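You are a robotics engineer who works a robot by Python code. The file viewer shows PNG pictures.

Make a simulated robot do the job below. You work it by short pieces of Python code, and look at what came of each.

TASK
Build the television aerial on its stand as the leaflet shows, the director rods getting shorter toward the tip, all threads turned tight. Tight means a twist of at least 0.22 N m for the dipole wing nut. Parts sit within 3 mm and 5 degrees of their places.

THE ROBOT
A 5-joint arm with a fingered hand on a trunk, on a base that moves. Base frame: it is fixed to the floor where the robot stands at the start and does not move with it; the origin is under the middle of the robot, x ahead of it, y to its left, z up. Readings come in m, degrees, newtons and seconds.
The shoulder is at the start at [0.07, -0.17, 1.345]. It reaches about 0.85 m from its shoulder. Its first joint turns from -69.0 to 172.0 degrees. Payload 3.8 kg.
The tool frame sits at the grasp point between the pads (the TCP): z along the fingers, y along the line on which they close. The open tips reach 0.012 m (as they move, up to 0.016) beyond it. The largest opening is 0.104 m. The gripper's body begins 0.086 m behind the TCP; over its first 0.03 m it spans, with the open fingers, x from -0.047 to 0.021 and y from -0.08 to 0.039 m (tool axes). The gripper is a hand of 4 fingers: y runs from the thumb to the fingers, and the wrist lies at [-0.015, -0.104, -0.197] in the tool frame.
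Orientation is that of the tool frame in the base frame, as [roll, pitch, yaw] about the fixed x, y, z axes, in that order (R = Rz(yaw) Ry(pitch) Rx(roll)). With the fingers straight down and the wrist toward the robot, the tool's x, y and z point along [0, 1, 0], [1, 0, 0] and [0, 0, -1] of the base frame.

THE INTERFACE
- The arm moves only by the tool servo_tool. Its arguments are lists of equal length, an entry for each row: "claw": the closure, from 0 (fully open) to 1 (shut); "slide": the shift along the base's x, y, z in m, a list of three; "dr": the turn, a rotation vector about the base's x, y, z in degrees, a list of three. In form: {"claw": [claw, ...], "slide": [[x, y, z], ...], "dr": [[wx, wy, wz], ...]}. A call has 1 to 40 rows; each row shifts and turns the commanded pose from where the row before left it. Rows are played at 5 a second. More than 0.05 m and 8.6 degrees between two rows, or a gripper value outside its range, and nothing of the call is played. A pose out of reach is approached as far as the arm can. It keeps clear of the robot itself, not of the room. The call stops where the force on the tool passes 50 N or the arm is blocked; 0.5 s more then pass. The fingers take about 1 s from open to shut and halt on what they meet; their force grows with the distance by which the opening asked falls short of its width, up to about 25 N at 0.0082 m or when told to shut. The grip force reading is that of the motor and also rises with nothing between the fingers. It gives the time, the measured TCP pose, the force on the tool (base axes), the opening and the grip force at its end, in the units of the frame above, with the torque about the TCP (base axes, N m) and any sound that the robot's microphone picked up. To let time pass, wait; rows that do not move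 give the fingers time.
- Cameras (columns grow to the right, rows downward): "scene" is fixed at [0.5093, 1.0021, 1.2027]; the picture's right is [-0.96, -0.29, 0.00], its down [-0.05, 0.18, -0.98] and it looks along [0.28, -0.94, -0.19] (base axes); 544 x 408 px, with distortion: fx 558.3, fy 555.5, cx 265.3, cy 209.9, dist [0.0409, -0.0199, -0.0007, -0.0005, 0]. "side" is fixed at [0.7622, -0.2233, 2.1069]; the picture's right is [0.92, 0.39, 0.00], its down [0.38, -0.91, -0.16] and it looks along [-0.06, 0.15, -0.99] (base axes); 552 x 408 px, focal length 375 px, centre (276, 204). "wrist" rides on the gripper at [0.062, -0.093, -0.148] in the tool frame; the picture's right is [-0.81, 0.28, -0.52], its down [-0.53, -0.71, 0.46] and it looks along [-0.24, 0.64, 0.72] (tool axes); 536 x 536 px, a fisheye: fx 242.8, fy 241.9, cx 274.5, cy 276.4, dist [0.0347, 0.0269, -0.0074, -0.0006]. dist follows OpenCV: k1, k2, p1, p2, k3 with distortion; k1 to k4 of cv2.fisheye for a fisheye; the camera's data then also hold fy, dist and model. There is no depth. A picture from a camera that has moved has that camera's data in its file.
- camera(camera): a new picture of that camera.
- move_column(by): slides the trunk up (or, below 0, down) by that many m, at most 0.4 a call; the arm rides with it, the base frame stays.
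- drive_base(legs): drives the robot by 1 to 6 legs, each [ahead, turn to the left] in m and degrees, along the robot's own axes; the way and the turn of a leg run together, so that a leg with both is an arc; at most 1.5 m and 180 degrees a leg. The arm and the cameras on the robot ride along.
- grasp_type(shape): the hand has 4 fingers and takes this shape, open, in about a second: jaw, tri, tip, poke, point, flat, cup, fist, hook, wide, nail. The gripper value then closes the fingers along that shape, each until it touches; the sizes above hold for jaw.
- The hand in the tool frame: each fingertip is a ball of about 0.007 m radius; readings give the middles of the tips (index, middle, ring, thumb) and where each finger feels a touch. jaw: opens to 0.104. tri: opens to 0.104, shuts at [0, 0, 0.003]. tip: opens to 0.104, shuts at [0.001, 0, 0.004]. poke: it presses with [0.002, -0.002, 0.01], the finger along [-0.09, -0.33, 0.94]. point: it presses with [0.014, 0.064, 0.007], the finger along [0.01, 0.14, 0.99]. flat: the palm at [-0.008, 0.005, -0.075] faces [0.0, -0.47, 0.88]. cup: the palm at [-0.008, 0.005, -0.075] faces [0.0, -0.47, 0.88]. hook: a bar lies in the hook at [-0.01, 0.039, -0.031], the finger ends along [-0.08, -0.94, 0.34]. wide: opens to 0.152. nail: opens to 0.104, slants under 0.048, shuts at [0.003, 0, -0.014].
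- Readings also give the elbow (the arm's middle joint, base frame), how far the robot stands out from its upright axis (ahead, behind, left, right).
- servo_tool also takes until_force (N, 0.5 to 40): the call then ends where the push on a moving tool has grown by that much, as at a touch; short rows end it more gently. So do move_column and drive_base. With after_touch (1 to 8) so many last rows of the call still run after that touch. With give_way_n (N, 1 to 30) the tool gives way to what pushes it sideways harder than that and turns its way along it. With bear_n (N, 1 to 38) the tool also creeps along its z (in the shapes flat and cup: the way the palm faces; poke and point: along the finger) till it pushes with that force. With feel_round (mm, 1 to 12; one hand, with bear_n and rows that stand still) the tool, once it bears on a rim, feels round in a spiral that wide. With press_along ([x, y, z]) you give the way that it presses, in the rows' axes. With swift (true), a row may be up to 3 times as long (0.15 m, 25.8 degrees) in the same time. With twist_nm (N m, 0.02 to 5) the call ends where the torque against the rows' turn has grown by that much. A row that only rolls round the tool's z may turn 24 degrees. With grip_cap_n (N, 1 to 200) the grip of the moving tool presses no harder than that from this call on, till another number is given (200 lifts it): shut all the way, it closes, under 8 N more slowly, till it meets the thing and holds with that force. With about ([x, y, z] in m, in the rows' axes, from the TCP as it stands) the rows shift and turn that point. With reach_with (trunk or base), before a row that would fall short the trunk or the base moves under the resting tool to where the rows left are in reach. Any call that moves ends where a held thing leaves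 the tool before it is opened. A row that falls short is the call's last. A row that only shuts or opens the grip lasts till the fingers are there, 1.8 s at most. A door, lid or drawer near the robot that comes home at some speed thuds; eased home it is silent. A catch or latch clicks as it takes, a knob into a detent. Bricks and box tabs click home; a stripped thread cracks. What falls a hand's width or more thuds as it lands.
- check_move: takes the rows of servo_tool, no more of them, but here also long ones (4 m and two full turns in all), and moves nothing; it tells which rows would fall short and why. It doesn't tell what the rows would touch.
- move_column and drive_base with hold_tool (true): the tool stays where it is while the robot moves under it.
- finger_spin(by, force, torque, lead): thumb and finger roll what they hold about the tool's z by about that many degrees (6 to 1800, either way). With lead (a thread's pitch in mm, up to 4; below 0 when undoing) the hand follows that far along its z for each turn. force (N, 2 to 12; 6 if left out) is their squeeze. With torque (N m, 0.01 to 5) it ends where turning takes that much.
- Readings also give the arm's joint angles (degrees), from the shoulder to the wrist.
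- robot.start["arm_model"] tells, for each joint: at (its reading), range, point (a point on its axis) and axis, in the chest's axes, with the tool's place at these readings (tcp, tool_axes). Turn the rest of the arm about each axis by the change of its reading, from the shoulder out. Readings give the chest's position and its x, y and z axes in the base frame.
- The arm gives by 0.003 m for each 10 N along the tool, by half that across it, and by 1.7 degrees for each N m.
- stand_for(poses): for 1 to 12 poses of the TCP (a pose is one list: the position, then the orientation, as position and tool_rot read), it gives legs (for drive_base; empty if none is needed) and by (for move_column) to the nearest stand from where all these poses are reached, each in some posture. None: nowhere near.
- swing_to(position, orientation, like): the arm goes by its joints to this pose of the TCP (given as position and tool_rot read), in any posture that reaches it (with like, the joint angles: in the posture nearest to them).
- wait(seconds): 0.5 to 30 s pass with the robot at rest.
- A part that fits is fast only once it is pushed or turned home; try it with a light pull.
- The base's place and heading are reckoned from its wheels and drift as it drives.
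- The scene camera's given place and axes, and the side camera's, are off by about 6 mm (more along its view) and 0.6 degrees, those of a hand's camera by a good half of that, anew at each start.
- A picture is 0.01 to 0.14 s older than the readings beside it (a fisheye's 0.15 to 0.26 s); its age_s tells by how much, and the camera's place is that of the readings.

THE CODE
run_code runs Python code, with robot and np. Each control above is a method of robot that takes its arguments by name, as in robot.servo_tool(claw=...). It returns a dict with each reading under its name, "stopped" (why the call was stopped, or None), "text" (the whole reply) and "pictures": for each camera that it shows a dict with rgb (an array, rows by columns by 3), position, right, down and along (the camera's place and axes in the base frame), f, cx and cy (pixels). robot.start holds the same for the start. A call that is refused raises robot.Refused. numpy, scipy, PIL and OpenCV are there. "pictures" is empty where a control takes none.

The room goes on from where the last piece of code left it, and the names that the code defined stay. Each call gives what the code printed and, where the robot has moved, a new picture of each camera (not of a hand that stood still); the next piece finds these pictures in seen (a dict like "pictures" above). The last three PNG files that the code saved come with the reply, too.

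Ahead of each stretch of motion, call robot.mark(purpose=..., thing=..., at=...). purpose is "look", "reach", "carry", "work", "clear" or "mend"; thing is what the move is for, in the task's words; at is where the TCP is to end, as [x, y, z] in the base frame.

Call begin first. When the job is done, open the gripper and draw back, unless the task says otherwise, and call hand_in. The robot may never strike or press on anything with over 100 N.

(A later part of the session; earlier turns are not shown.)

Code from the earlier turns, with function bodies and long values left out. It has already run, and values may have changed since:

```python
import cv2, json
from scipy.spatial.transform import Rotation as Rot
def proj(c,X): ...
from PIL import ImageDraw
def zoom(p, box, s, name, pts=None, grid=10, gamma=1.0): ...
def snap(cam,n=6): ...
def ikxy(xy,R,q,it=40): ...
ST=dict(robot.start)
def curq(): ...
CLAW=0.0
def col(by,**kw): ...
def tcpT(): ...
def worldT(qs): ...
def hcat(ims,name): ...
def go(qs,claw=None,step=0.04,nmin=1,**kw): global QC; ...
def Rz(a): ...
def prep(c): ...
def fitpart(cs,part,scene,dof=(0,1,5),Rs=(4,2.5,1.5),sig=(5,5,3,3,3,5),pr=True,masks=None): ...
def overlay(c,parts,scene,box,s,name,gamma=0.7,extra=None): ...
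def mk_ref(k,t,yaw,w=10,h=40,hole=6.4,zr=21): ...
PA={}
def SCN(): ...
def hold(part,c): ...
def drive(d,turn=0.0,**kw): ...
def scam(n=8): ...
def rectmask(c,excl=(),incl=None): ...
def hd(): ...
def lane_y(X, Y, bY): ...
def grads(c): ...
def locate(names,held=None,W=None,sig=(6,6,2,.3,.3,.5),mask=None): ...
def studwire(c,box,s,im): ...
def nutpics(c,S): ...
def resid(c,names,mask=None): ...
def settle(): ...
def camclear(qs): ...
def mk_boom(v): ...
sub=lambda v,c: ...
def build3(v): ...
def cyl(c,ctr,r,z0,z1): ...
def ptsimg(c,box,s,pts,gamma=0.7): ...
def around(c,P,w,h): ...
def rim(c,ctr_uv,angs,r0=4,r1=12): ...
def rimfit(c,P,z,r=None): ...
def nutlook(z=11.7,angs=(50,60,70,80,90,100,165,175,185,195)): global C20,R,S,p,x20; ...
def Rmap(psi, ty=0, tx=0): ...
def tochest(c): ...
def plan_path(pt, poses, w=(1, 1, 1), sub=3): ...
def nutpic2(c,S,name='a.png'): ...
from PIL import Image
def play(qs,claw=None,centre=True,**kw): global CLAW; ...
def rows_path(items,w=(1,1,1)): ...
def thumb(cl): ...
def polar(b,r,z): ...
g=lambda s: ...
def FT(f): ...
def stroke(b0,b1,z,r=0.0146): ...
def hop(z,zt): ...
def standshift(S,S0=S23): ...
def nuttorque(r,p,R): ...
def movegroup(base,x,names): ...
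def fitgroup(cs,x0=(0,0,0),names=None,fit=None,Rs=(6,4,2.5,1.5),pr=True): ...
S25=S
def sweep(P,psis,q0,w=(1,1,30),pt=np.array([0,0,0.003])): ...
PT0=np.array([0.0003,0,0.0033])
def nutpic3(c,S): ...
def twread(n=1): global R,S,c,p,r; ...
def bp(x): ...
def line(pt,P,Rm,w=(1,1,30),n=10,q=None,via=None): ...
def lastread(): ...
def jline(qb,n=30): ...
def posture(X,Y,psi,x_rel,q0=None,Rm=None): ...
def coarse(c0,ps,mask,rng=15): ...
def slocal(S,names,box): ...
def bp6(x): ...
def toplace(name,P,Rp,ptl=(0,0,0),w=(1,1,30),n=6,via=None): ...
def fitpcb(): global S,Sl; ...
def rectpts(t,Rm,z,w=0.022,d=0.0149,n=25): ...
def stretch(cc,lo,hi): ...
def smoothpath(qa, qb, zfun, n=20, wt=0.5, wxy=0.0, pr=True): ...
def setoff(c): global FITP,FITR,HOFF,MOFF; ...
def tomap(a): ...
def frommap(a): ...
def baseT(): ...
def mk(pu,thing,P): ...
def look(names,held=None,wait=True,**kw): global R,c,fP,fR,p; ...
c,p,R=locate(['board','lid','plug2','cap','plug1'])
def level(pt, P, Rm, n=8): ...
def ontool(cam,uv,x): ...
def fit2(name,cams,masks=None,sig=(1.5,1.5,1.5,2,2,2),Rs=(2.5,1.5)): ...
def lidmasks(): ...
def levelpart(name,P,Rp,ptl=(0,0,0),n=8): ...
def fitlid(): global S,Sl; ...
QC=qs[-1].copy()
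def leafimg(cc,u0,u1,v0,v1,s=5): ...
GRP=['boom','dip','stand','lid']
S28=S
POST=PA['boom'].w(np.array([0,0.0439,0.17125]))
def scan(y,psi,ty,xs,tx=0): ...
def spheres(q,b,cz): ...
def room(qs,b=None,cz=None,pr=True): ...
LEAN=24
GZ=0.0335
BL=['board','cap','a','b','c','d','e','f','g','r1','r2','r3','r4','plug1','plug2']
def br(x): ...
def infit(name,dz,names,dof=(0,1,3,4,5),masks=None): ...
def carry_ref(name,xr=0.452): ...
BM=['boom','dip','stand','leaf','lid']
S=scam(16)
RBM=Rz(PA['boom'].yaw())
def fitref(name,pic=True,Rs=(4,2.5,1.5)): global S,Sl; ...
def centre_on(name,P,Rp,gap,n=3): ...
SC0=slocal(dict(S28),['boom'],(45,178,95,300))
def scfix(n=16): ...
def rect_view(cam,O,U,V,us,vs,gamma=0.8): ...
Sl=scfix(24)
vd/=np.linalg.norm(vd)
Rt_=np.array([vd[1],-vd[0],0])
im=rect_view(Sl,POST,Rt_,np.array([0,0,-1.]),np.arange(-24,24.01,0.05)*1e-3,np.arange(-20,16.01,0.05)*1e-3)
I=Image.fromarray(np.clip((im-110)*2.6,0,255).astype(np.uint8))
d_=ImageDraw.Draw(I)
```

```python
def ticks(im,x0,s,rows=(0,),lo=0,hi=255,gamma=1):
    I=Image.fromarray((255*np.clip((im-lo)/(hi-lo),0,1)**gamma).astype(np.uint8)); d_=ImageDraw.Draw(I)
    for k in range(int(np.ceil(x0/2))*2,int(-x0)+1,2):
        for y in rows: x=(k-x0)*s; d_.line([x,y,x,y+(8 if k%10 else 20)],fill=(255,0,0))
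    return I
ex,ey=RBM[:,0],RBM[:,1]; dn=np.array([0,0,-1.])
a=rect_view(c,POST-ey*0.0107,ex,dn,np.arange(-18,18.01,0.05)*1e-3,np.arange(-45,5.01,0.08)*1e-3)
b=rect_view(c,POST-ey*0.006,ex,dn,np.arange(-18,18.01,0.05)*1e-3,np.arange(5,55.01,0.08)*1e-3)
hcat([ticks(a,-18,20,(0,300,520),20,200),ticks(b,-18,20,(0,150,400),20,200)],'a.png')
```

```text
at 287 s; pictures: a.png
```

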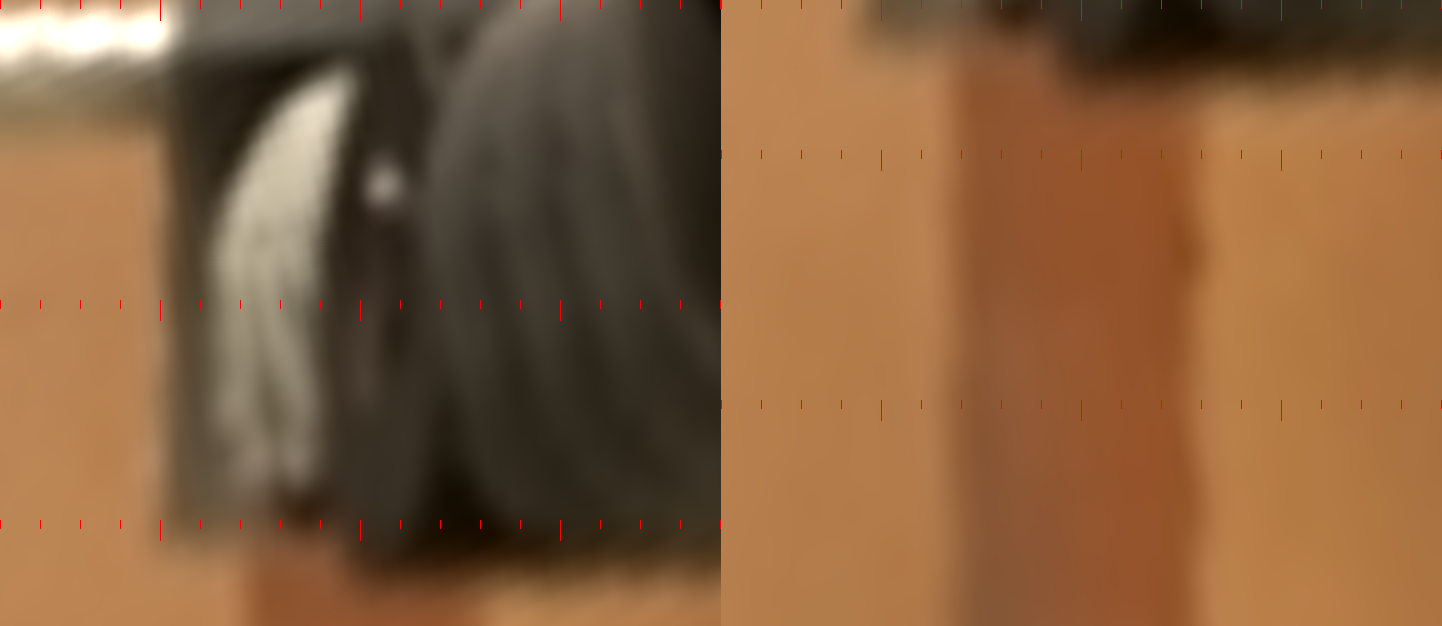

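```python
for k in ('r1','r2','r3','r4'):
    o=PA[k]; n_=mk_ref(k,o.t*1000,0,w=10.65,h=40,hole=6.4,zr=20.5); n_.R=o.R.copy(); PA[k]=n_
    if hasattr(o,'inhand'): n_.inhand=o.inhand
def fitref(name,pic=True,Rs=(4,2.5,1.5)):
    global Sl
    Sl=scfix(20); P_=PA[name]
    mw=rectmask(c,excl=[[(255,326),(290,326),(296,300),(340,300),(345,370),(257,360)]])
    u,v=proj(Sl,p)[0]; ms=rectmask(Sl,excl=[[(u-40,v-40),(u-6,v-40),(u-6,v+17),(u-40,v+17)],[(u+4,v-40),(u+30,v-40),(u+30,v+15),(u+4,v+15)]])
    fit2(name,[c,Sl],[mw,ms],Rs=Rs)
    print('bottom vs post top',np.round(RBM.T@(P_.t-POST)*1000,2),'rot',np.round(Rot.from_matrix(RBM.T@P_.R).as_euler('xyz',degrees=True),2))
    if pic:
        hcat([overlay(c,[P_,PA['boom']],SCN(),around(c,P_.t+[0,0,0.012],80,100),8,None),overlay(Sl,[P_,PA['boom']],SCN(),around(Sl,P_.t+[0,0,0.012],80,80),10,None)],'a.png')
fitref('r1',Rs=(3,2,1.5))
```

```text
fit [ 0.34  0.6   0.53  1.78 -0.19  0.17] r1 t=[ 755.9  686.7 1117.7] rpy=[ 0.33  0.56 -3.07] n 378 / 395 med 0.21 in 0.83
in hand [-13.9  -0.6  33. ] [ -1.9  -23.81   0.67]
bottom vs post top [ 0.66 -0.12  2.15] rot [0.33 0.56 1.35]
at 287 s; pictures: a.png
```

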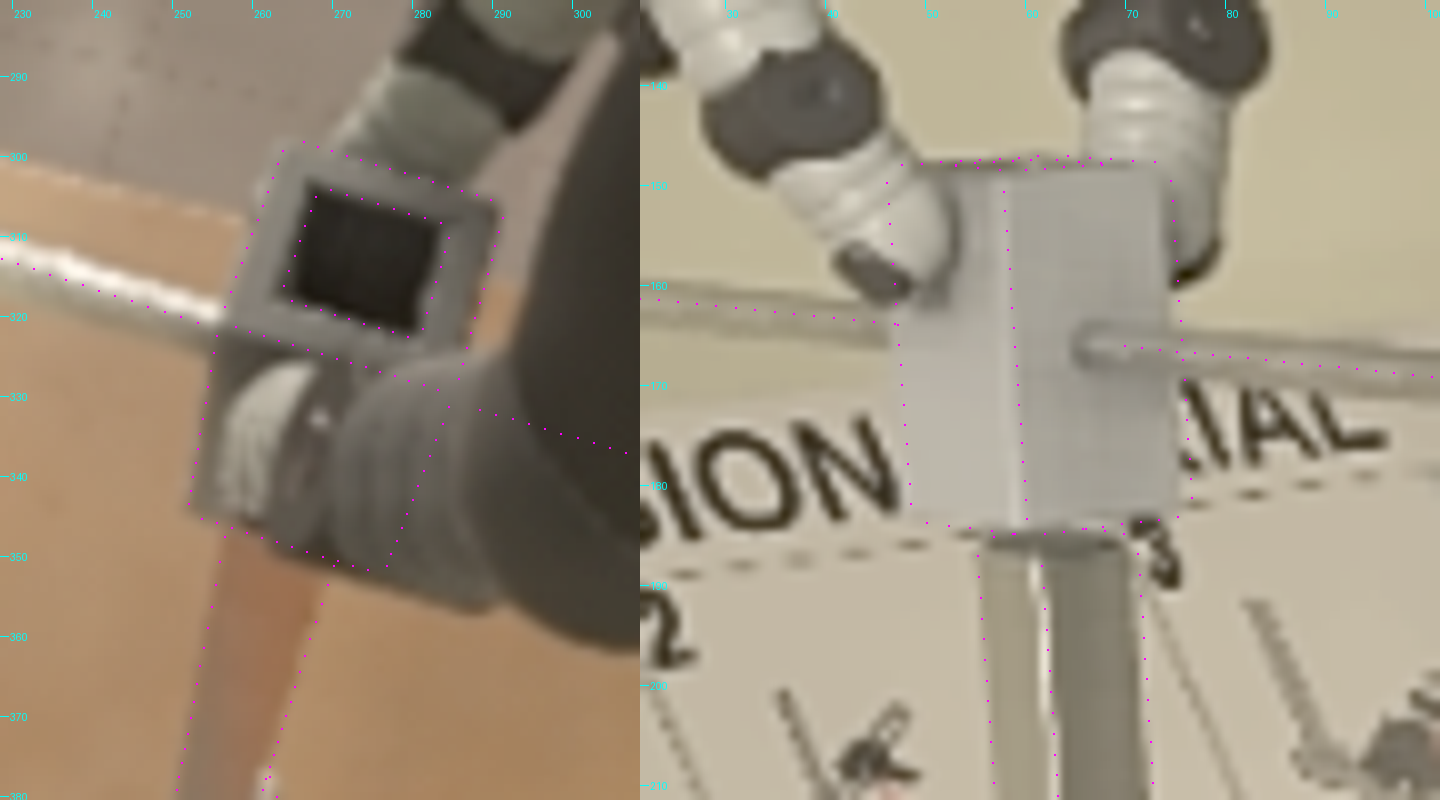

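```python
import inspect
look(BM,held='r1',wait=False); fitref('r1'); print(ST['trunk travel left (down, up)'], CLAW, np.round(QC,1)); lastread()
```

```text
score 0.70 d [29.9  -4.49 -2.12  0.3  -0.47 -1.64] TCP map [ 756.8  686.  1153.5] psi 86.29 tilt [-24.22   3.32]
fit [-0.17  1.5   0.2   2.12 -0.17  0.7 ] r1 t=[ 755.7  688.2 1117.9] rpy=[ 2.46  0.49 -2.36] n 373 / 395 med 0.15 in 0.82
in hand [-13.6   0.9  33. ] [ -0.11 -23.85   1.46]
bottom vs post top [0.37 1.38 2.36] rot [2.46 0.49 2.07]
[-0.923, 0.017] 0.9 [-44.2  99.3  73.6  33.8 118.2]
F [-0.2 -0.  -0.4] tips [[0.0014, 0.0163, 0.004], [-0.0081, -0.0028, -0.0587], [-0.0254, -0.0039, -0.0662], [0.0006, -0.0166, 0.0035]] touch [[0.0008, 0.0104, 0.0041], None, None, [-0.0008, -0.0111, 0.0033]] gap 0.0179 gf 7.8 []
at 287 s; pictures: a.png
```

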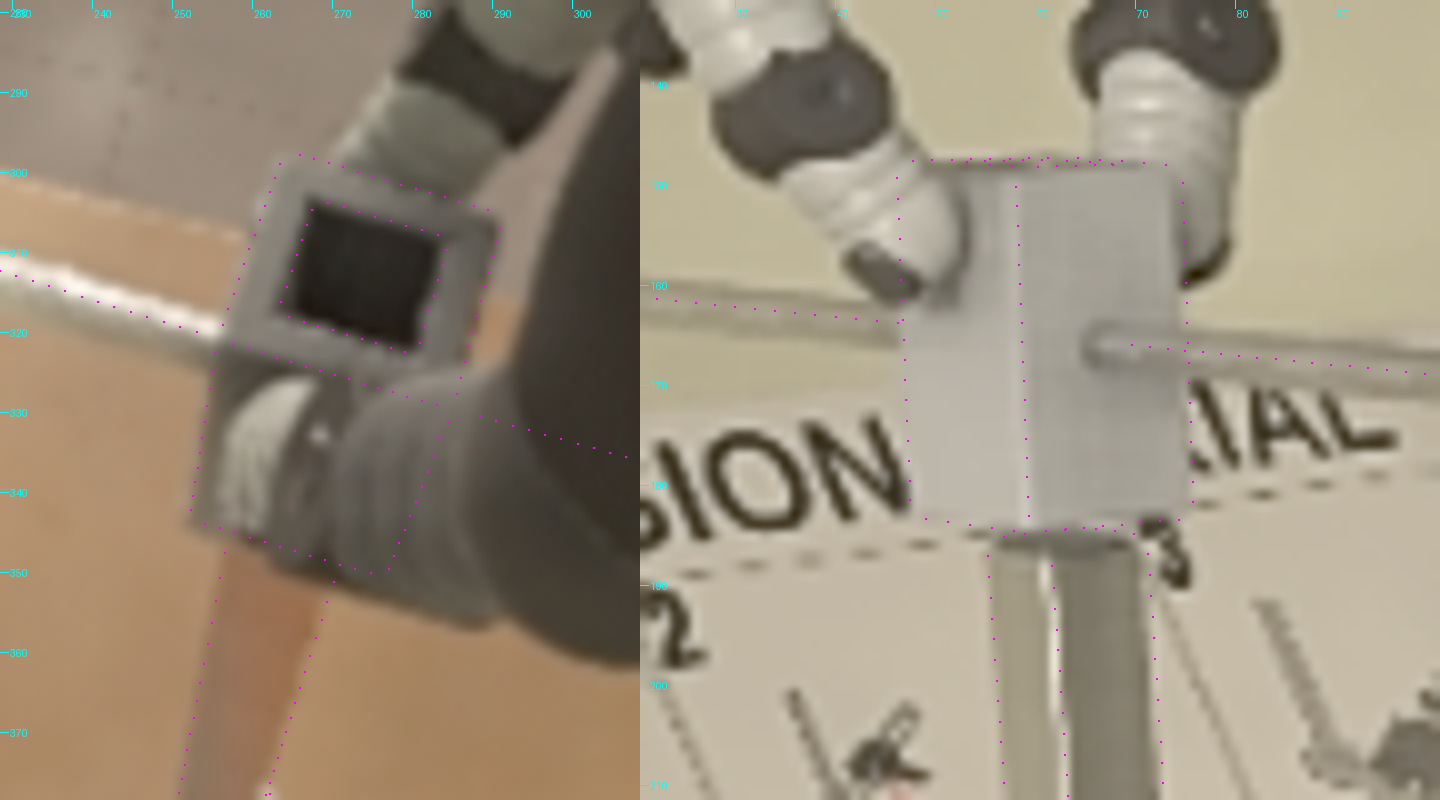

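```python
P_=PA['r1']; alt=(P_.t.copy(),P_.R.copy())
P_.t=P_.t-np.array([-0.17,1.5,0.2])*1e-3; P_.R=Rot.from_rotvec(np.radians([2.12,-0.17,0.7])).as_matrix().T@P_.R; hold(P_,c)
print(np.round(RBM.T@(P_.t-POST)*1000,2))
hcat([overlay(c,[P_,PA['boom']],SCN(),around(c,P_.t+[0,0,0.008],70,90),10,None),overlay(Sl,[P_,PA['boom']],SCN(),around(Sl,P_.t+[0,0,0.012],70,70),12,None)],'a.png')
print(np.round(Sl['position'],3),np.round(Sl['right'],2),np.round(Sl['along'],2)); print(np.round(c['position'],3),np.round(c['along'],2))
```

```text
in hand [-13.9  -0.6  33. ] [ -1.91 -23.81   0.68]
[ 0.66 -0.11  2.16]
[0.227 1.097 1.211] [-0.85 -0.53  0.  ] [ 0.52 -0.83 -0.19]
[0.756 0.589 1.303] [-0.03  0.67 -0.74]
at 287 s; pictures: a.png
```

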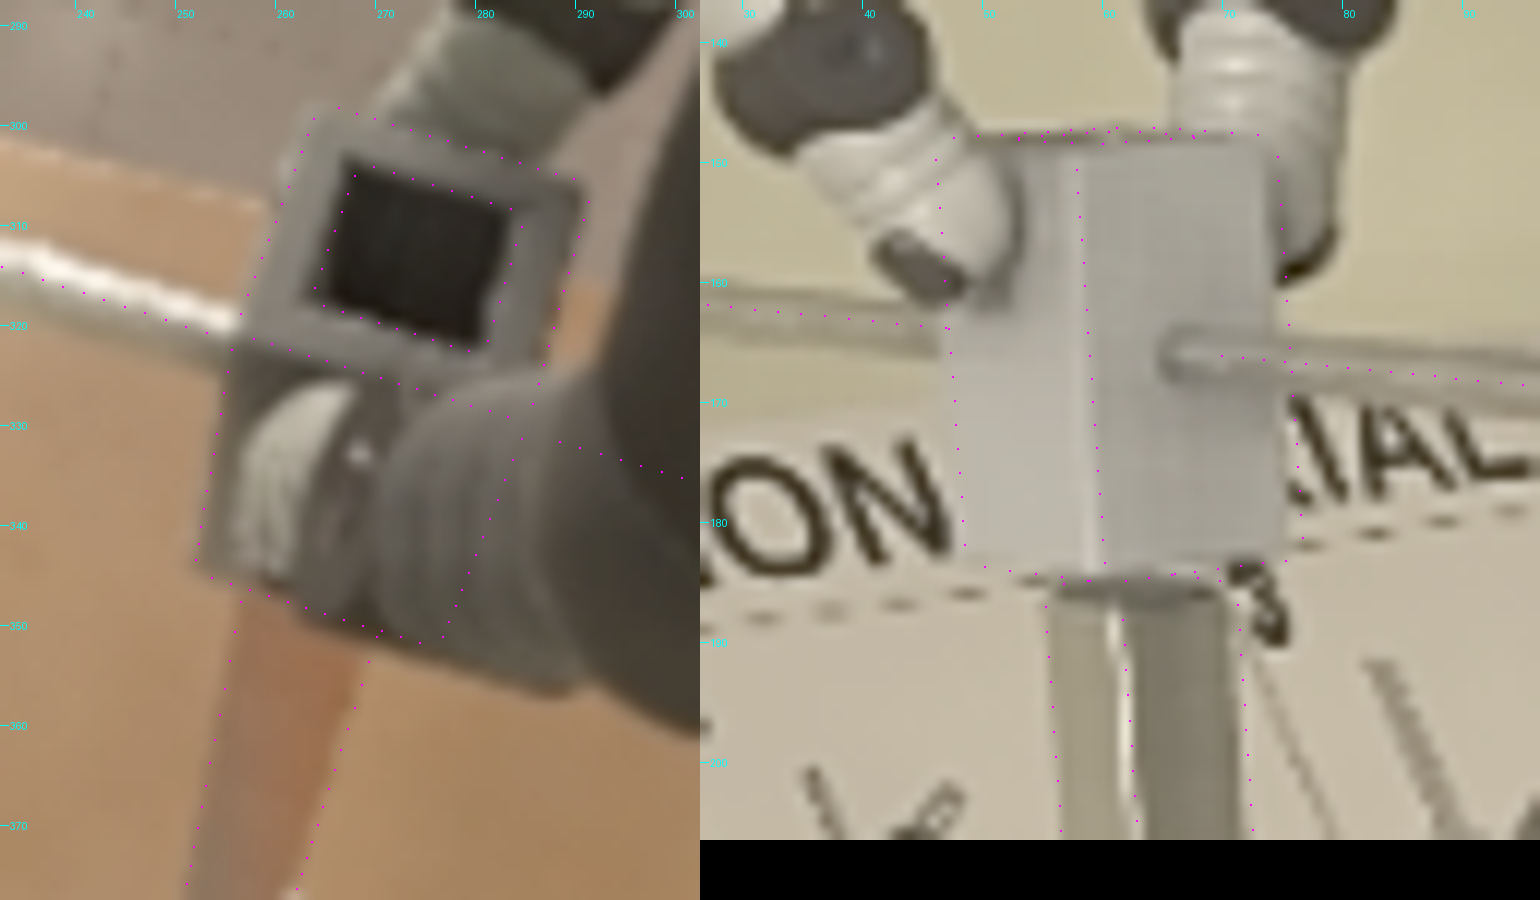

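```python
P_.t=POST+RBM@np.array([0.5,1.1,2.3])*1e-3; P_.R=RBM@Rot.from_euler('xyz',[1.9,0.5,1.8],degrees=True).as_matrix(); hold(P_,c)
mk('carry','reflector sleeve 1',POST+[0,0,0.037])
qs,z=levelpart('r1',POST,RBM,n=3); print(np.round(qs[-1]-qs[0],2),(z-POST[2])*1000)
```

```text
in hand [-13.7   0.6  33. ] [ -0.55 -23.86   1.17]
[-1.54  1.17  0.83 -2.29  2.26] -4.44876055584853
at 287 s; pictures: none, as the robot has not moved
```

```python
for dz in (0.002,0.001):
    qs=toplace('r1',POST+[0,0,dz],RBM,n=3); print(np.round(qs[-1]-qs[0],2))
```

```text
gives max [0.7 1.1 0. ] last [ 0.7  1.1 -0. ] q [-46. 101.  73.  34. 122.]
[-1.49  1.73 -0.43  0.11  3.49]
gives max [0.6 1.  0. ] last [ 0.6  1.  -0. ] q [-46. 101.  73.  34. 121.]
[-1.5   1.65 -0.23 -0.25  3.3 ]
at 287 s; pictures: none, as the robot has not moved
```

```python
qs,z=levelpart('r1',POST,RBM,n=3)
col(0.0085); go(qs,nmin=2)
look(BM,held='r1'); fitref('r1'); fitref('r1',Rs=(2.5,1.5,1.5))
```

```text
t 288.1 stop: None | T [0.7276 0.6899 1.1572] rot [178.1, -24.9, 163.7] F [0.9, 0.2, -0.3] tq [0.03, -0.01, 0.0] gap 0.0179 gf 8.0
t 288.8 stop: None | T [0.7273 0.6904 1.1509] rot [179.4, -24.4, 161.2] F [0.3, -0.8, -0.9] tq [-0.01, -0.01, 0.01] gap 0.0179 gf 8.3
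score 0.71 d [30.95 -6.52 -2.33  0.24 -0.42 -1.75] TCP map [ 756.7  685.7 1156. ] psi 84.34 tilt [-23.84   2.81]
fit [-0.46  0.76 -1.2  -0.03  0.45 -0.85] r1 t=[ 755.4  687.5 1119.1] rpy=[ 0.42  0.6  -5.44] n 377 / 394 med 0.13 in 0.79
in hand [-13.7   1.3  34.3] [ -0.23 -23.42   0.24]
bottom vs post top [0.14 0.66 3.57] rot [ 0.42  0.6  -1.01]
fit [ 0.04  0.11  0.    0.18 -0.03 -0.  ] r1 t=[ 755.5  687.6 1119.1] rpy=[ 0.6   0.58 -5.44] n 374 / 394 med 0.12 in 0.81
in hand [-13.7   1.4  34.3] [ -0.05 -23.43   0.23]
bottom vs post top [0.17 0.78 3.57] rot [ 0.6   0.58 -1.01]
at 289 s; pictures: scene, wrist, side, a.png
```

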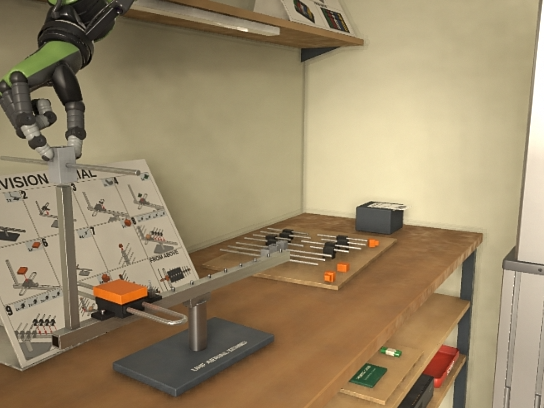

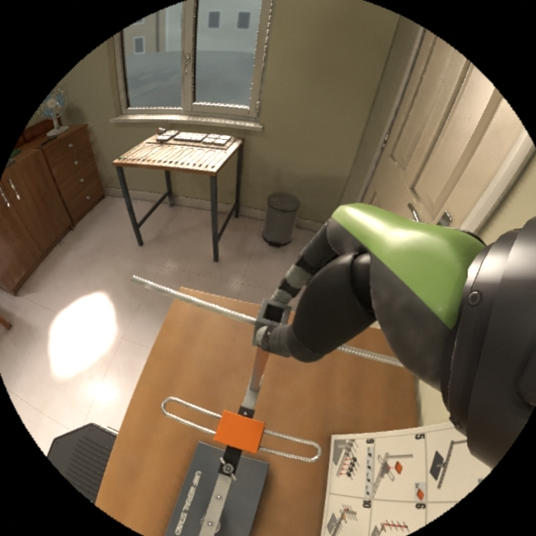

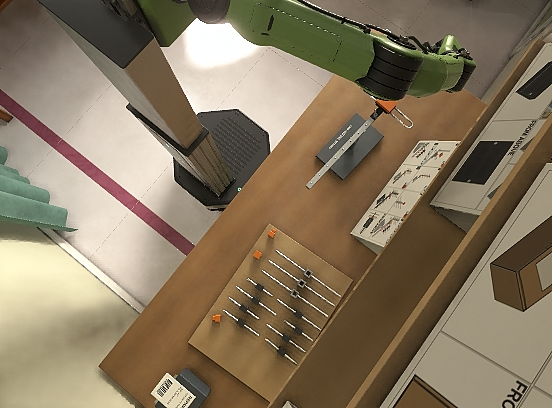

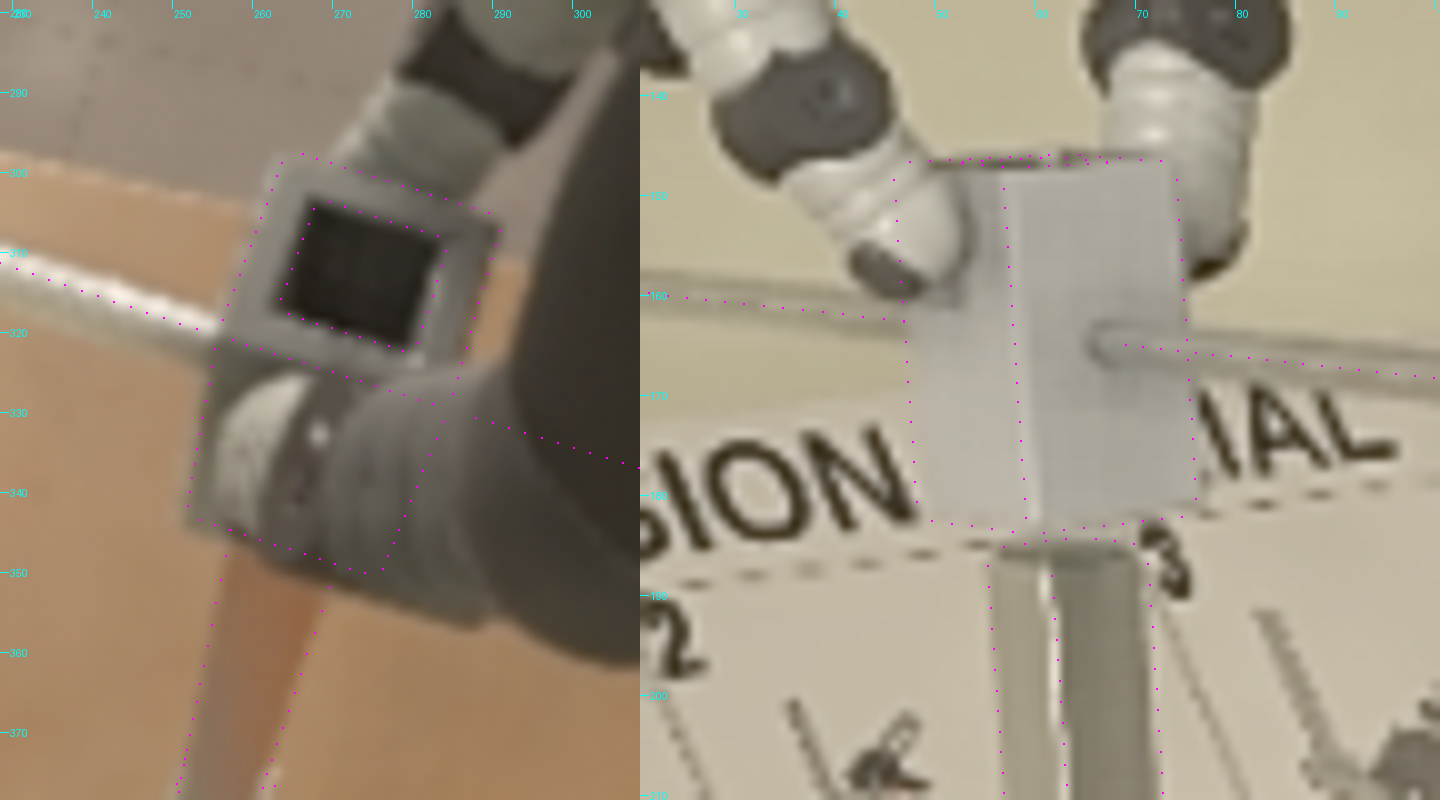

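```python
mk('carry','reflector sleeve 1',POST+[0,0,0.037-0.173])
z0=tcpT()[2]; r=col(-0.022,until_force=3); print('down',(z0-tcpT()[2])*1000); lastread()
```

```text
t 291.4 stop: None | T [0.7279 0.6905 1.1287] rot [179.9, -24.3, 161.1] F [0.2, 0.0, -0.3] tq [0.0, 0.0, -0.02] gap 0.018 gf 8.1
down 22.199999999999996
F [ 0.2  0.1 -0.3] tips [[0.0014, 0.0163, 0.004], [-0.0081, -0.0028, -0.0587], [-0.0254, -0.0039, -0.0662], [0.0011, -0.0161, 0.0021]] touch [[0.0014, 0.0109, 0.0043], None, None, [0.002, -0.011, 0.003]] gap 0.018 gf 8.1 []
at 291 s; pictures: scene, wrist, side
```

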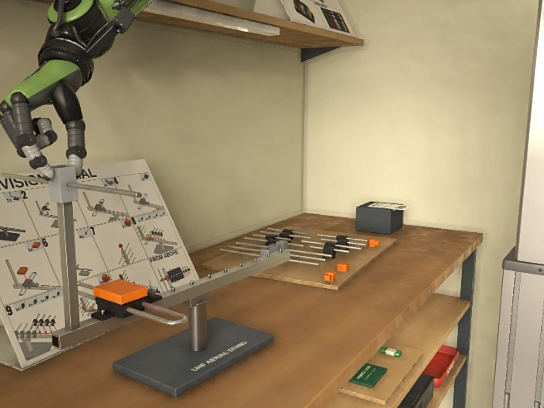

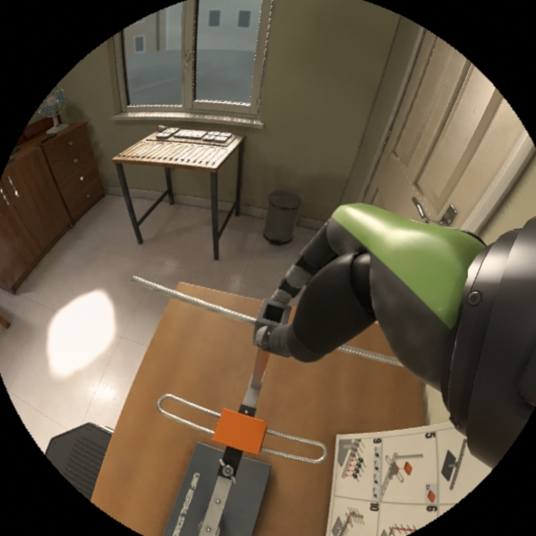

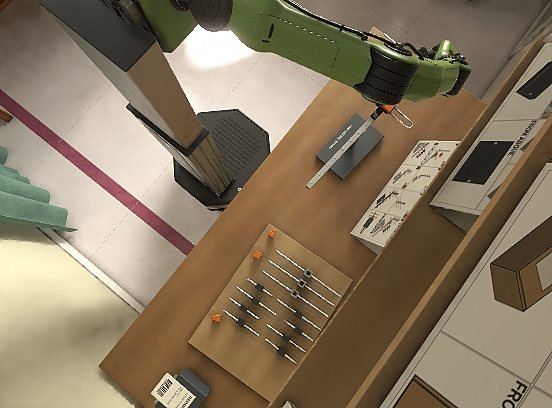

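```python
z0=tcpT()[2]; r=col(-0.158,until_force=4); print('down',(z0-tcpT()[2])*1000); lastread()
S=scfix(12); hcat([zoom(S,(0,130,140,370),4)],'a.png') if False else None
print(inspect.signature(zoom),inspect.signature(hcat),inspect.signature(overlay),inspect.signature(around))
```

```text
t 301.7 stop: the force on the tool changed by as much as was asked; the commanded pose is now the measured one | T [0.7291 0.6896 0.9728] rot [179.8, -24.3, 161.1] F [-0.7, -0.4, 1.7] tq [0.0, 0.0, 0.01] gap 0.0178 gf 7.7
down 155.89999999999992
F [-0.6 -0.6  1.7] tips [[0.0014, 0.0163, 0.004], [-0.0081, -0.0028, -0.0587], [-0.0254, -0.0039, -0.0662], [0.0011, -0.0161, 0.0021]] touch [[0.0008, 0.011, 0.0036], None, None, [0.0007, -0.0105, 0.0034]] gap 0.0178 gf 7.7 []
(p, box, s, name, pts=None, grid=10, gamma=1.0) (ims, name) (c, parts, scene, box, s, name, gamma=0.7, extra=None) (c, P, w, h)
at 302 s; pictures: scene, wrist, side
```

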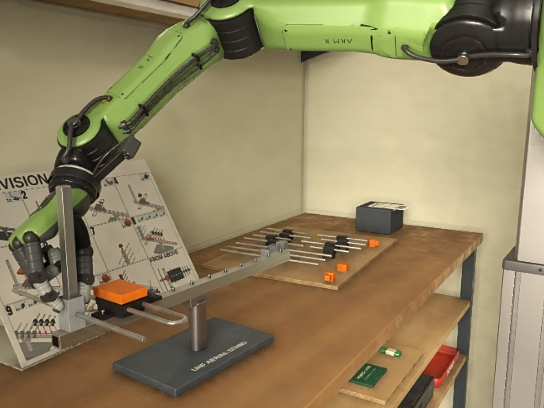

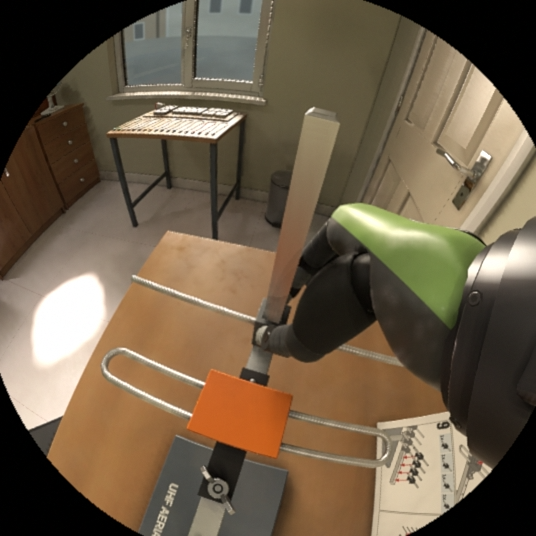

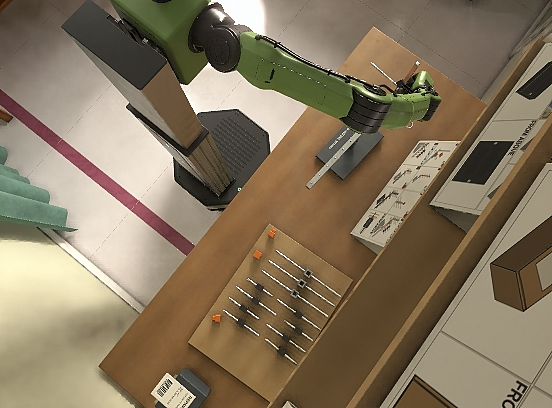

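```python
W_=snap('wrist',8)
hcat([zoom(S,(20,270,120,360),8,None),zoom(W_,(285,95,355,165),10,None)],'a.png')
standshift(S,S25)
im=leafimg() if callable(leafimg) else leafimg
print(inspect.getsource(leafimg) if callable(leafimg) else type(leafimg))
```

```text
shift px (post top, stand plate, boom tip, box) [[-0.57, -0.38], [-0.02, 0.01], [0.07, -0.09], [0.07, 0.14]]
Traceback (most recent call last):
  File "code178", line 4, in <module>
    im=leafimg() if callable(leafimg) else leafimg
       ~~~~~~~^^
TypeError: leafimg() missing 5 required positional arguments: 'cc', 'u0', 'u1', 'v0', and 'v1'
at 302 s; pictures: a.png
```

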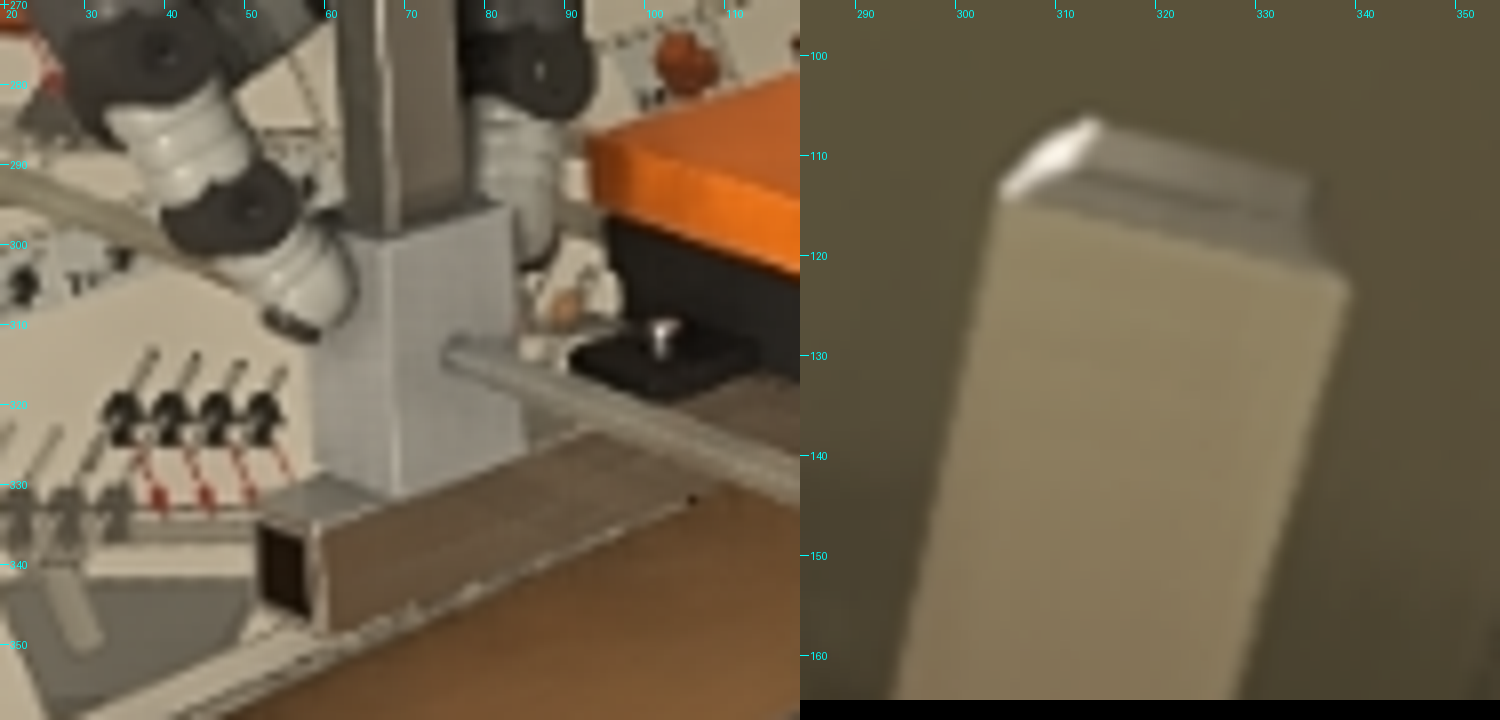

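```python
QC=curq()
PA['r1'].t=np.array([POST[0],POST[1],PA['boom'].t[2]]); PA['r1'].R=RBM.copy(); PA['r1'].inhand=None
look(BM,wait=False)
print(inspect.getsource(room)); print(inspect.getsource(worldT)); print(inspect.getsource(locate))
Rh=R.copy(); qs=line([0,0,0],p+RBM@np.array([0.045,0,0.032]),Rh,w=(1,1,3),n=4); print(np.round(worldT(qs),3)); print(room(qs))
k='r2'; G=PA[k].w([0,0.0008,GZ]); Rg=Rmap(PA[k].yaw()+90,LEAN); print(G,PA[k].info())
print(posture(G[0],G[1],0,0.2,q0=[-55,83,33,79,94],Rm=Rg)); print(ST['chest position'],baseT())
```

```text
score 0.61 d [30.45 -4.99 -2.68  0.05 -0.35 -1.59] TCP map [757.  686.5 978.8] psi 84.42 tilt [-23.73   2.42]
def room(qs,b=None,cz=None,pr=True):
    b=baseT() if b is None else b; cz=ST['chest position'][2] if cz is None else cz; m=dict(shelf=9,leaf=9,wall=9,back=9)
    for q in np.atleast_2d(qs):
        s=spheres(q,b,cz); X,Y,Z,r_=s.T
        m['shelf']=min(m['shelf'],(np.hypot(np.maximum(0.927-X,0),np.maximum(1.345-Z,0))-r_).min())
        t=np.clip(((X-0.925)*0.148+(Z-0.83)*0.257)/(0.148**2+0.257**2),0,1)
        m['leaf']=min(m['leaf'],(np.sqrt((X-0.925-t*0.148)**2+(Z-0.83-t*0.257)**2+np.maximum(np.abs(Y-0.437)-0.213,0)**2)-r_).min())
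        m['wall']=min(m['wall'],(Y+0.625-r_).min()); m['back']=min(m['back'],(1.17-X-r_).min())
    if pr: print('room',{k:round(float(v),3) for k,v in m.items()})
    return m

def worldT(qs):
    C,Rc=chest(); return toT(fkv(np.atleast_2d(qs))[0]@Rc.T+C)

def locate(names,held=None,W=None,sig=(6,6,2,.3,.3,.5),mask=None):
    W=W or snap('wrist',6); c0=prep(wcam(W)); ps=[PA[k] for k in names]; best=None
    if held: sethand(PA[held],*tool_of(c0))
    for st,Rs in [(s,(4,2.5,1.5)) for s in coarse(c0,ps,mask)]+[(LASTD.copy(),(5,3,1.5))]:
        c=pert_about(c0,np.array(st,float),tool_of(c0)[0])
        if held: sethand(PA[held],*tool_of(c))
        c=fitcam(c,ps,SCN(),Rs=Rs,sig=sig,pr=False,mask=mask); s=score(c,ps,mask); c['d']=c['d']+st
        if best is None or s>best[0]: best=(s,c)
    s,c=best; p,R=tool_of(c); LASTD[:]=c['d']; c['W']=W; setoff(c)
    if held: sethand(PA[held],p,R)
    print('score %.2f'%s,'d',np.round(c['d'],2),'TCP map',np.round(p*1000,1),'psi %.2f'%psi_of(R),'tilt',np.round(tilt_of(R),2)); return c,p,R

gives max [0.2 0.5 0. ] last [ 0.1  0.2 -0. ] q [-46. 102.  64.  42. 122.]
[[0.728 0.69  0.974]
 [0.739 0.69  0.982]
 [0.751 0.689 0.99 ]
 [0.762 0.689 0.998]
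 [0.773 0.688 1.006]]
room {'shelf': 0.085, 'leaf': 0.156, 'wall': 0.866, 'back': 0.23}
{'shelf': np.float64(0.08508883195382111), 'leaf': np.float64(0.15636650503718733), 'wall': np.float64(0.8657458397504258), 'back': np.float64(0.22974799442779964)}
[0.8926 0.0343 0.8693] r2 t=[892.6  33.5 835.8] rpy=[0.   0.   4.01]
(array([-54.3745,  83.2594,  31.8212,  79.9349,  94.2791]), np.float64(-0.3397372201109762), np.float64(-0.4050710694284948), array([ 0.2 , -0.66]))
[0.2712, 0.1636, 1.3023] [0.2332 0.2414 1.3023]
at 302 s; pictures: none, as the robot has not moved
```

```python
def release_out(dX=0.045,dz=0.032,cl=0.755):
    global QC
    qs=line([0,0,0],p+RBM@np.array([dX,0,dz]),R.copy(),w=(1,1,3),n=3)
    qs=np.vstack([qs[:1],qs]); r=play(qs,claw=[cl]*4); QC=qs[-1].copy() if r['stopped'] is None else curq(); return r
mk('clear','reflector sleeve 1',p+RBM@np.array([0.045,0,0.032]))
release_out()
q,z,d,xy=posture(G[0],G[1],0,0.2,q0=[-55,83,33,79,94],Rm=Rg); qs=jline(q,20)
b=baseT()+[0,d,0]; Wq=worldT(qs)+[0,d,0]; print(np.round(Wq[::4],3)); room(qs,b=b)
S=scfix(8); standshift(S,S25); zoom(S,(0,180,160,370),5,'a.png')
```

```text
gives max [0.2 0.5 0. ] last [ 0.1  0.2 -0. ] q [-46. 102.  64.  42. 122.]
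t 303.8 stop: None | T [0.7751 0.6885 1.0064] rot [179.8, -24.3, 161.1] F [0.5, 0.2, -1.3] tq [-0.04, 0.01, 0.0] gap 0.0263 gf 0.1
[[0.773 0.283 1.006]
 [0.802 0.243 0.992]
 [0.826 0.198 0.98 ]
 [0.847 0.149 0.97 ]
 [0.862 0.096 0.964]
 [0.873 0.042 0.962]]
room {'shelf': 0.083, 'leaf': 0.097, 'wall': 0.452, 'back': 0.12}
shift px (post top, stand plate, boom tip, box) [[-0.09, -0.01], [-0.02, 0.01], [0.06, -0.08], [0.13, 0.12]]
at 304 s; pictures: scene, wrist, side, a.png
```

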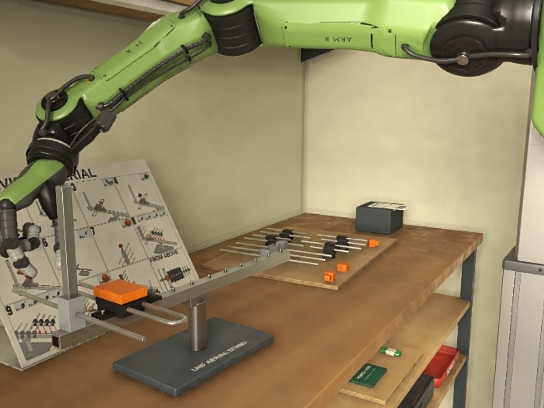

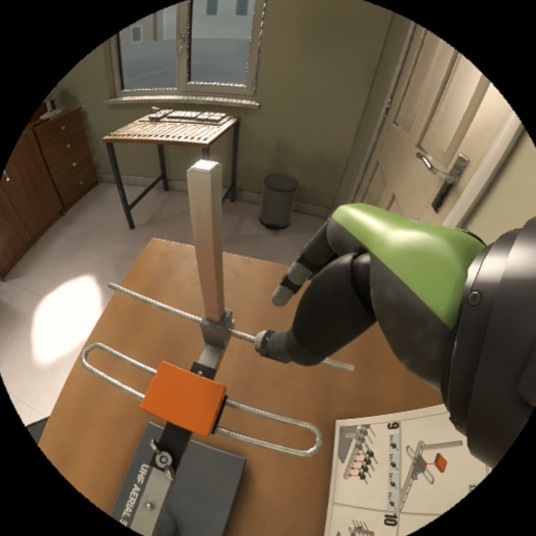

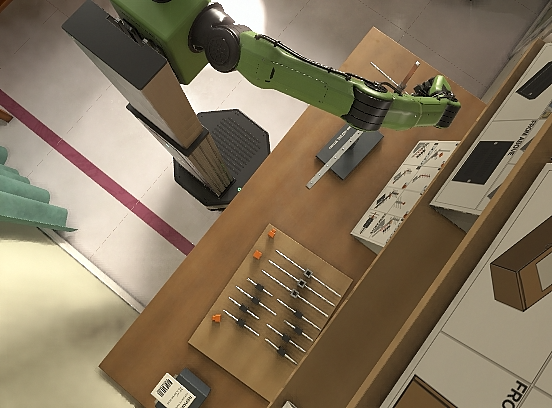

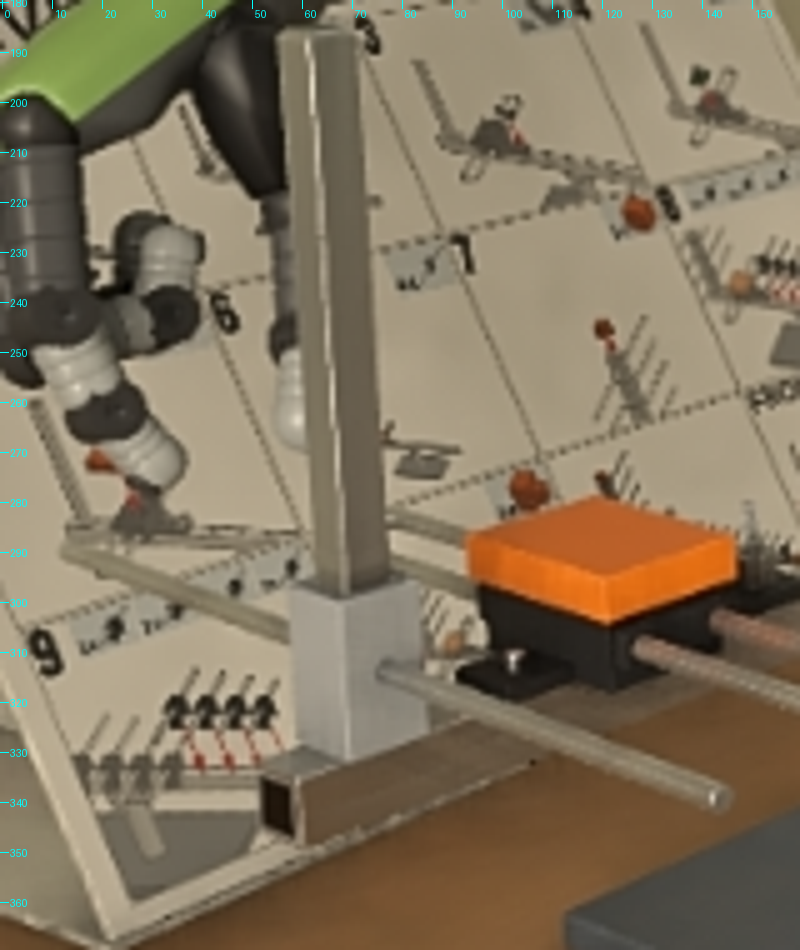

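```python
look(BM); fitpart([c],PA['r1'],SCN(),dof=(0,1,2,5),sig=(1,1,1,2,2,3),Rs=(2.5,1.5))
overlay(c,[PA['boom'],PA['r1']],SCN(),(150,140,290,380),4,'b.png')
BM=BM+['r1']; GRP=GRP+['r1']
mk('reach','reflector sleeve 2',G)
drive(d*0.99)
q,z,d2,xy=posture(G[0],G[1],0,G[1]-tomap(baseT())[1],q0=[-55,83,33,79,94],Rm=Rg); print(q,z,d2,xy)
```

```text
score 0.65 d [30.5  -6.13 -1.54  0.11 -0.22 -1.65] TCP map [ 803.1  682.5 1011.3] psi 84.45 tilt [-23.86   2.4 ]
fit [ 1.61 -2.19  4.06 -1.44] r1 t=[756.9 684.6 948.3] rpy=[ 0.    0.   -5.86] n 223 / 231 med 0.25 in 0.75
t 306.9 stop: None | T [0.7817 0.2941 1.0055] rot [179.9, -24.5, 161.3] F [-0.2, 0.2, -0.4] tq [0.0, -0.03, -0.01] gap 0.0263 gf 0.0
base T [ 0.2293 -0.1667  1.3011] heading 91.73
[-55.0253  81.4528  30.5291  81.206   92.4993] -0.3462435604794037 0.010534488473128045 [ 0.1795 -0.6605]
at 307 s; pictures: scene, wrist, side, b.png
```

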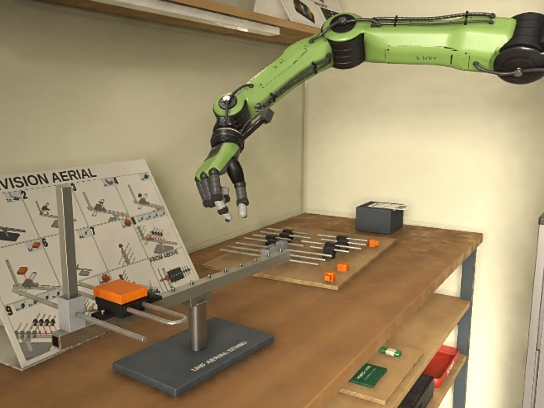

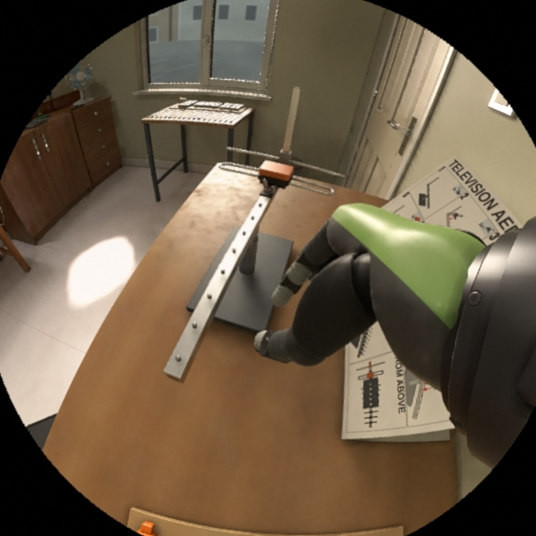

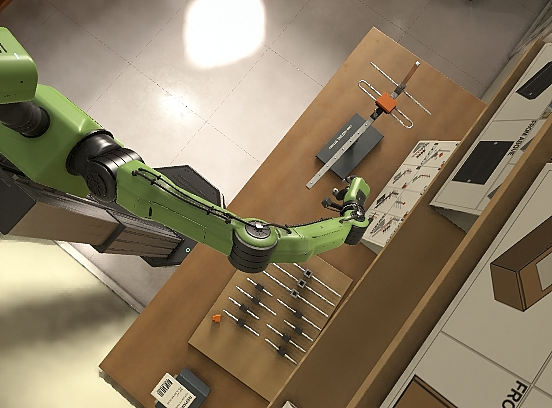

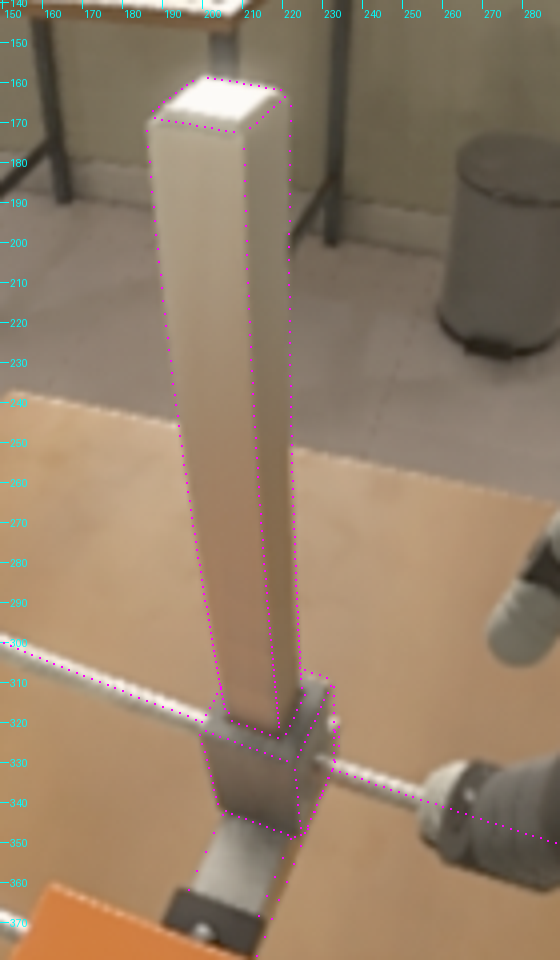

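```python
PA['r1'].t=np.array([POST[0],POST[1],PA['boom'].t[2]]); PA['r1'].R=Rz(-5.8)
def arm_to(P,Rm,q0):
    xy=lane_y(P[0],P[1],baseT()[1]); q,z=ikxy(xy,Rz(-hd())@Rm,np.array(q0,float),it=80); return q,z,xy
q,z,xy=arm_to(G,Rg,[-55,83,33,79,94]); qs=jline(q,20); print(np.round(q),z,xy,np.round(worldT(qs)[::5],3)); m=room(qs)
assert m['shelf']>0.03 and worldT(qs)[:,2].min()>0.92
go(qs)
look(BL); fitpart([c],PA[k],SCN(),sig=(2,2,1,1,1,2),Rs=(3,2,1.5))
G=PA[k].w([0,0.0008,GZ]); Rg=Rmap(PA[k].yaw()+90,LEAN)
qs,z=level(PT0,G,Rg,n=3); print(np.round(qs[-1]-qs[0],2),'down',(z-G[2])*1000,'xy err',np.round((p+R@PT0-G)*1000,1))
overlay(c,[PA[n] for n in BL],SCN(),around(c,G,200,200),4,'a.png')
```

```text
[-55.  82.  31.  81.  93.] -0.3430159039036314 [ 0.1901 -0.6605] [[0.782 0.294 1.004]
 [0.818 0.241 0.986]
 [0.848 0.18  0.971]
 [0.87  0.114 0.962]
 [0.884 0.043 0.958]]
room {'shelf': 0.086, 'leaf': 0.094, 'wall': 0.457, 'back': 0.121}
centred by [-1.  -0.1  0.5]
t 309.3 stop: None | T [0.8839 0.0403 0.9599] rot [179.6, -24.2, 170.8] F [-0.5, -0.1, -0.5] tq [0.01, 0.02, 0.04] gap 0.0263 gf 0.0
score 0.52 d [ 7.67 -8.27 -1.73  0.12 -0.25 -2.19] TCP map [889.6  32.1 964.6] psi 93.67 tilt [-23.69  -1.22]
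fit [ 0.04 -0.78 -1.12] r2 t=[892.7  32.7 835.8] rpy=[0.   0.   2.89] n 105 / 105 med 0.06 in 1.00
[ 0.28  0.58 -1.62  1.31  1.47] down 101.66950430672162 xy err [-4.6 -1.5 92.4]
at 310 s; pictures: scene, wrist, side, a.png
```

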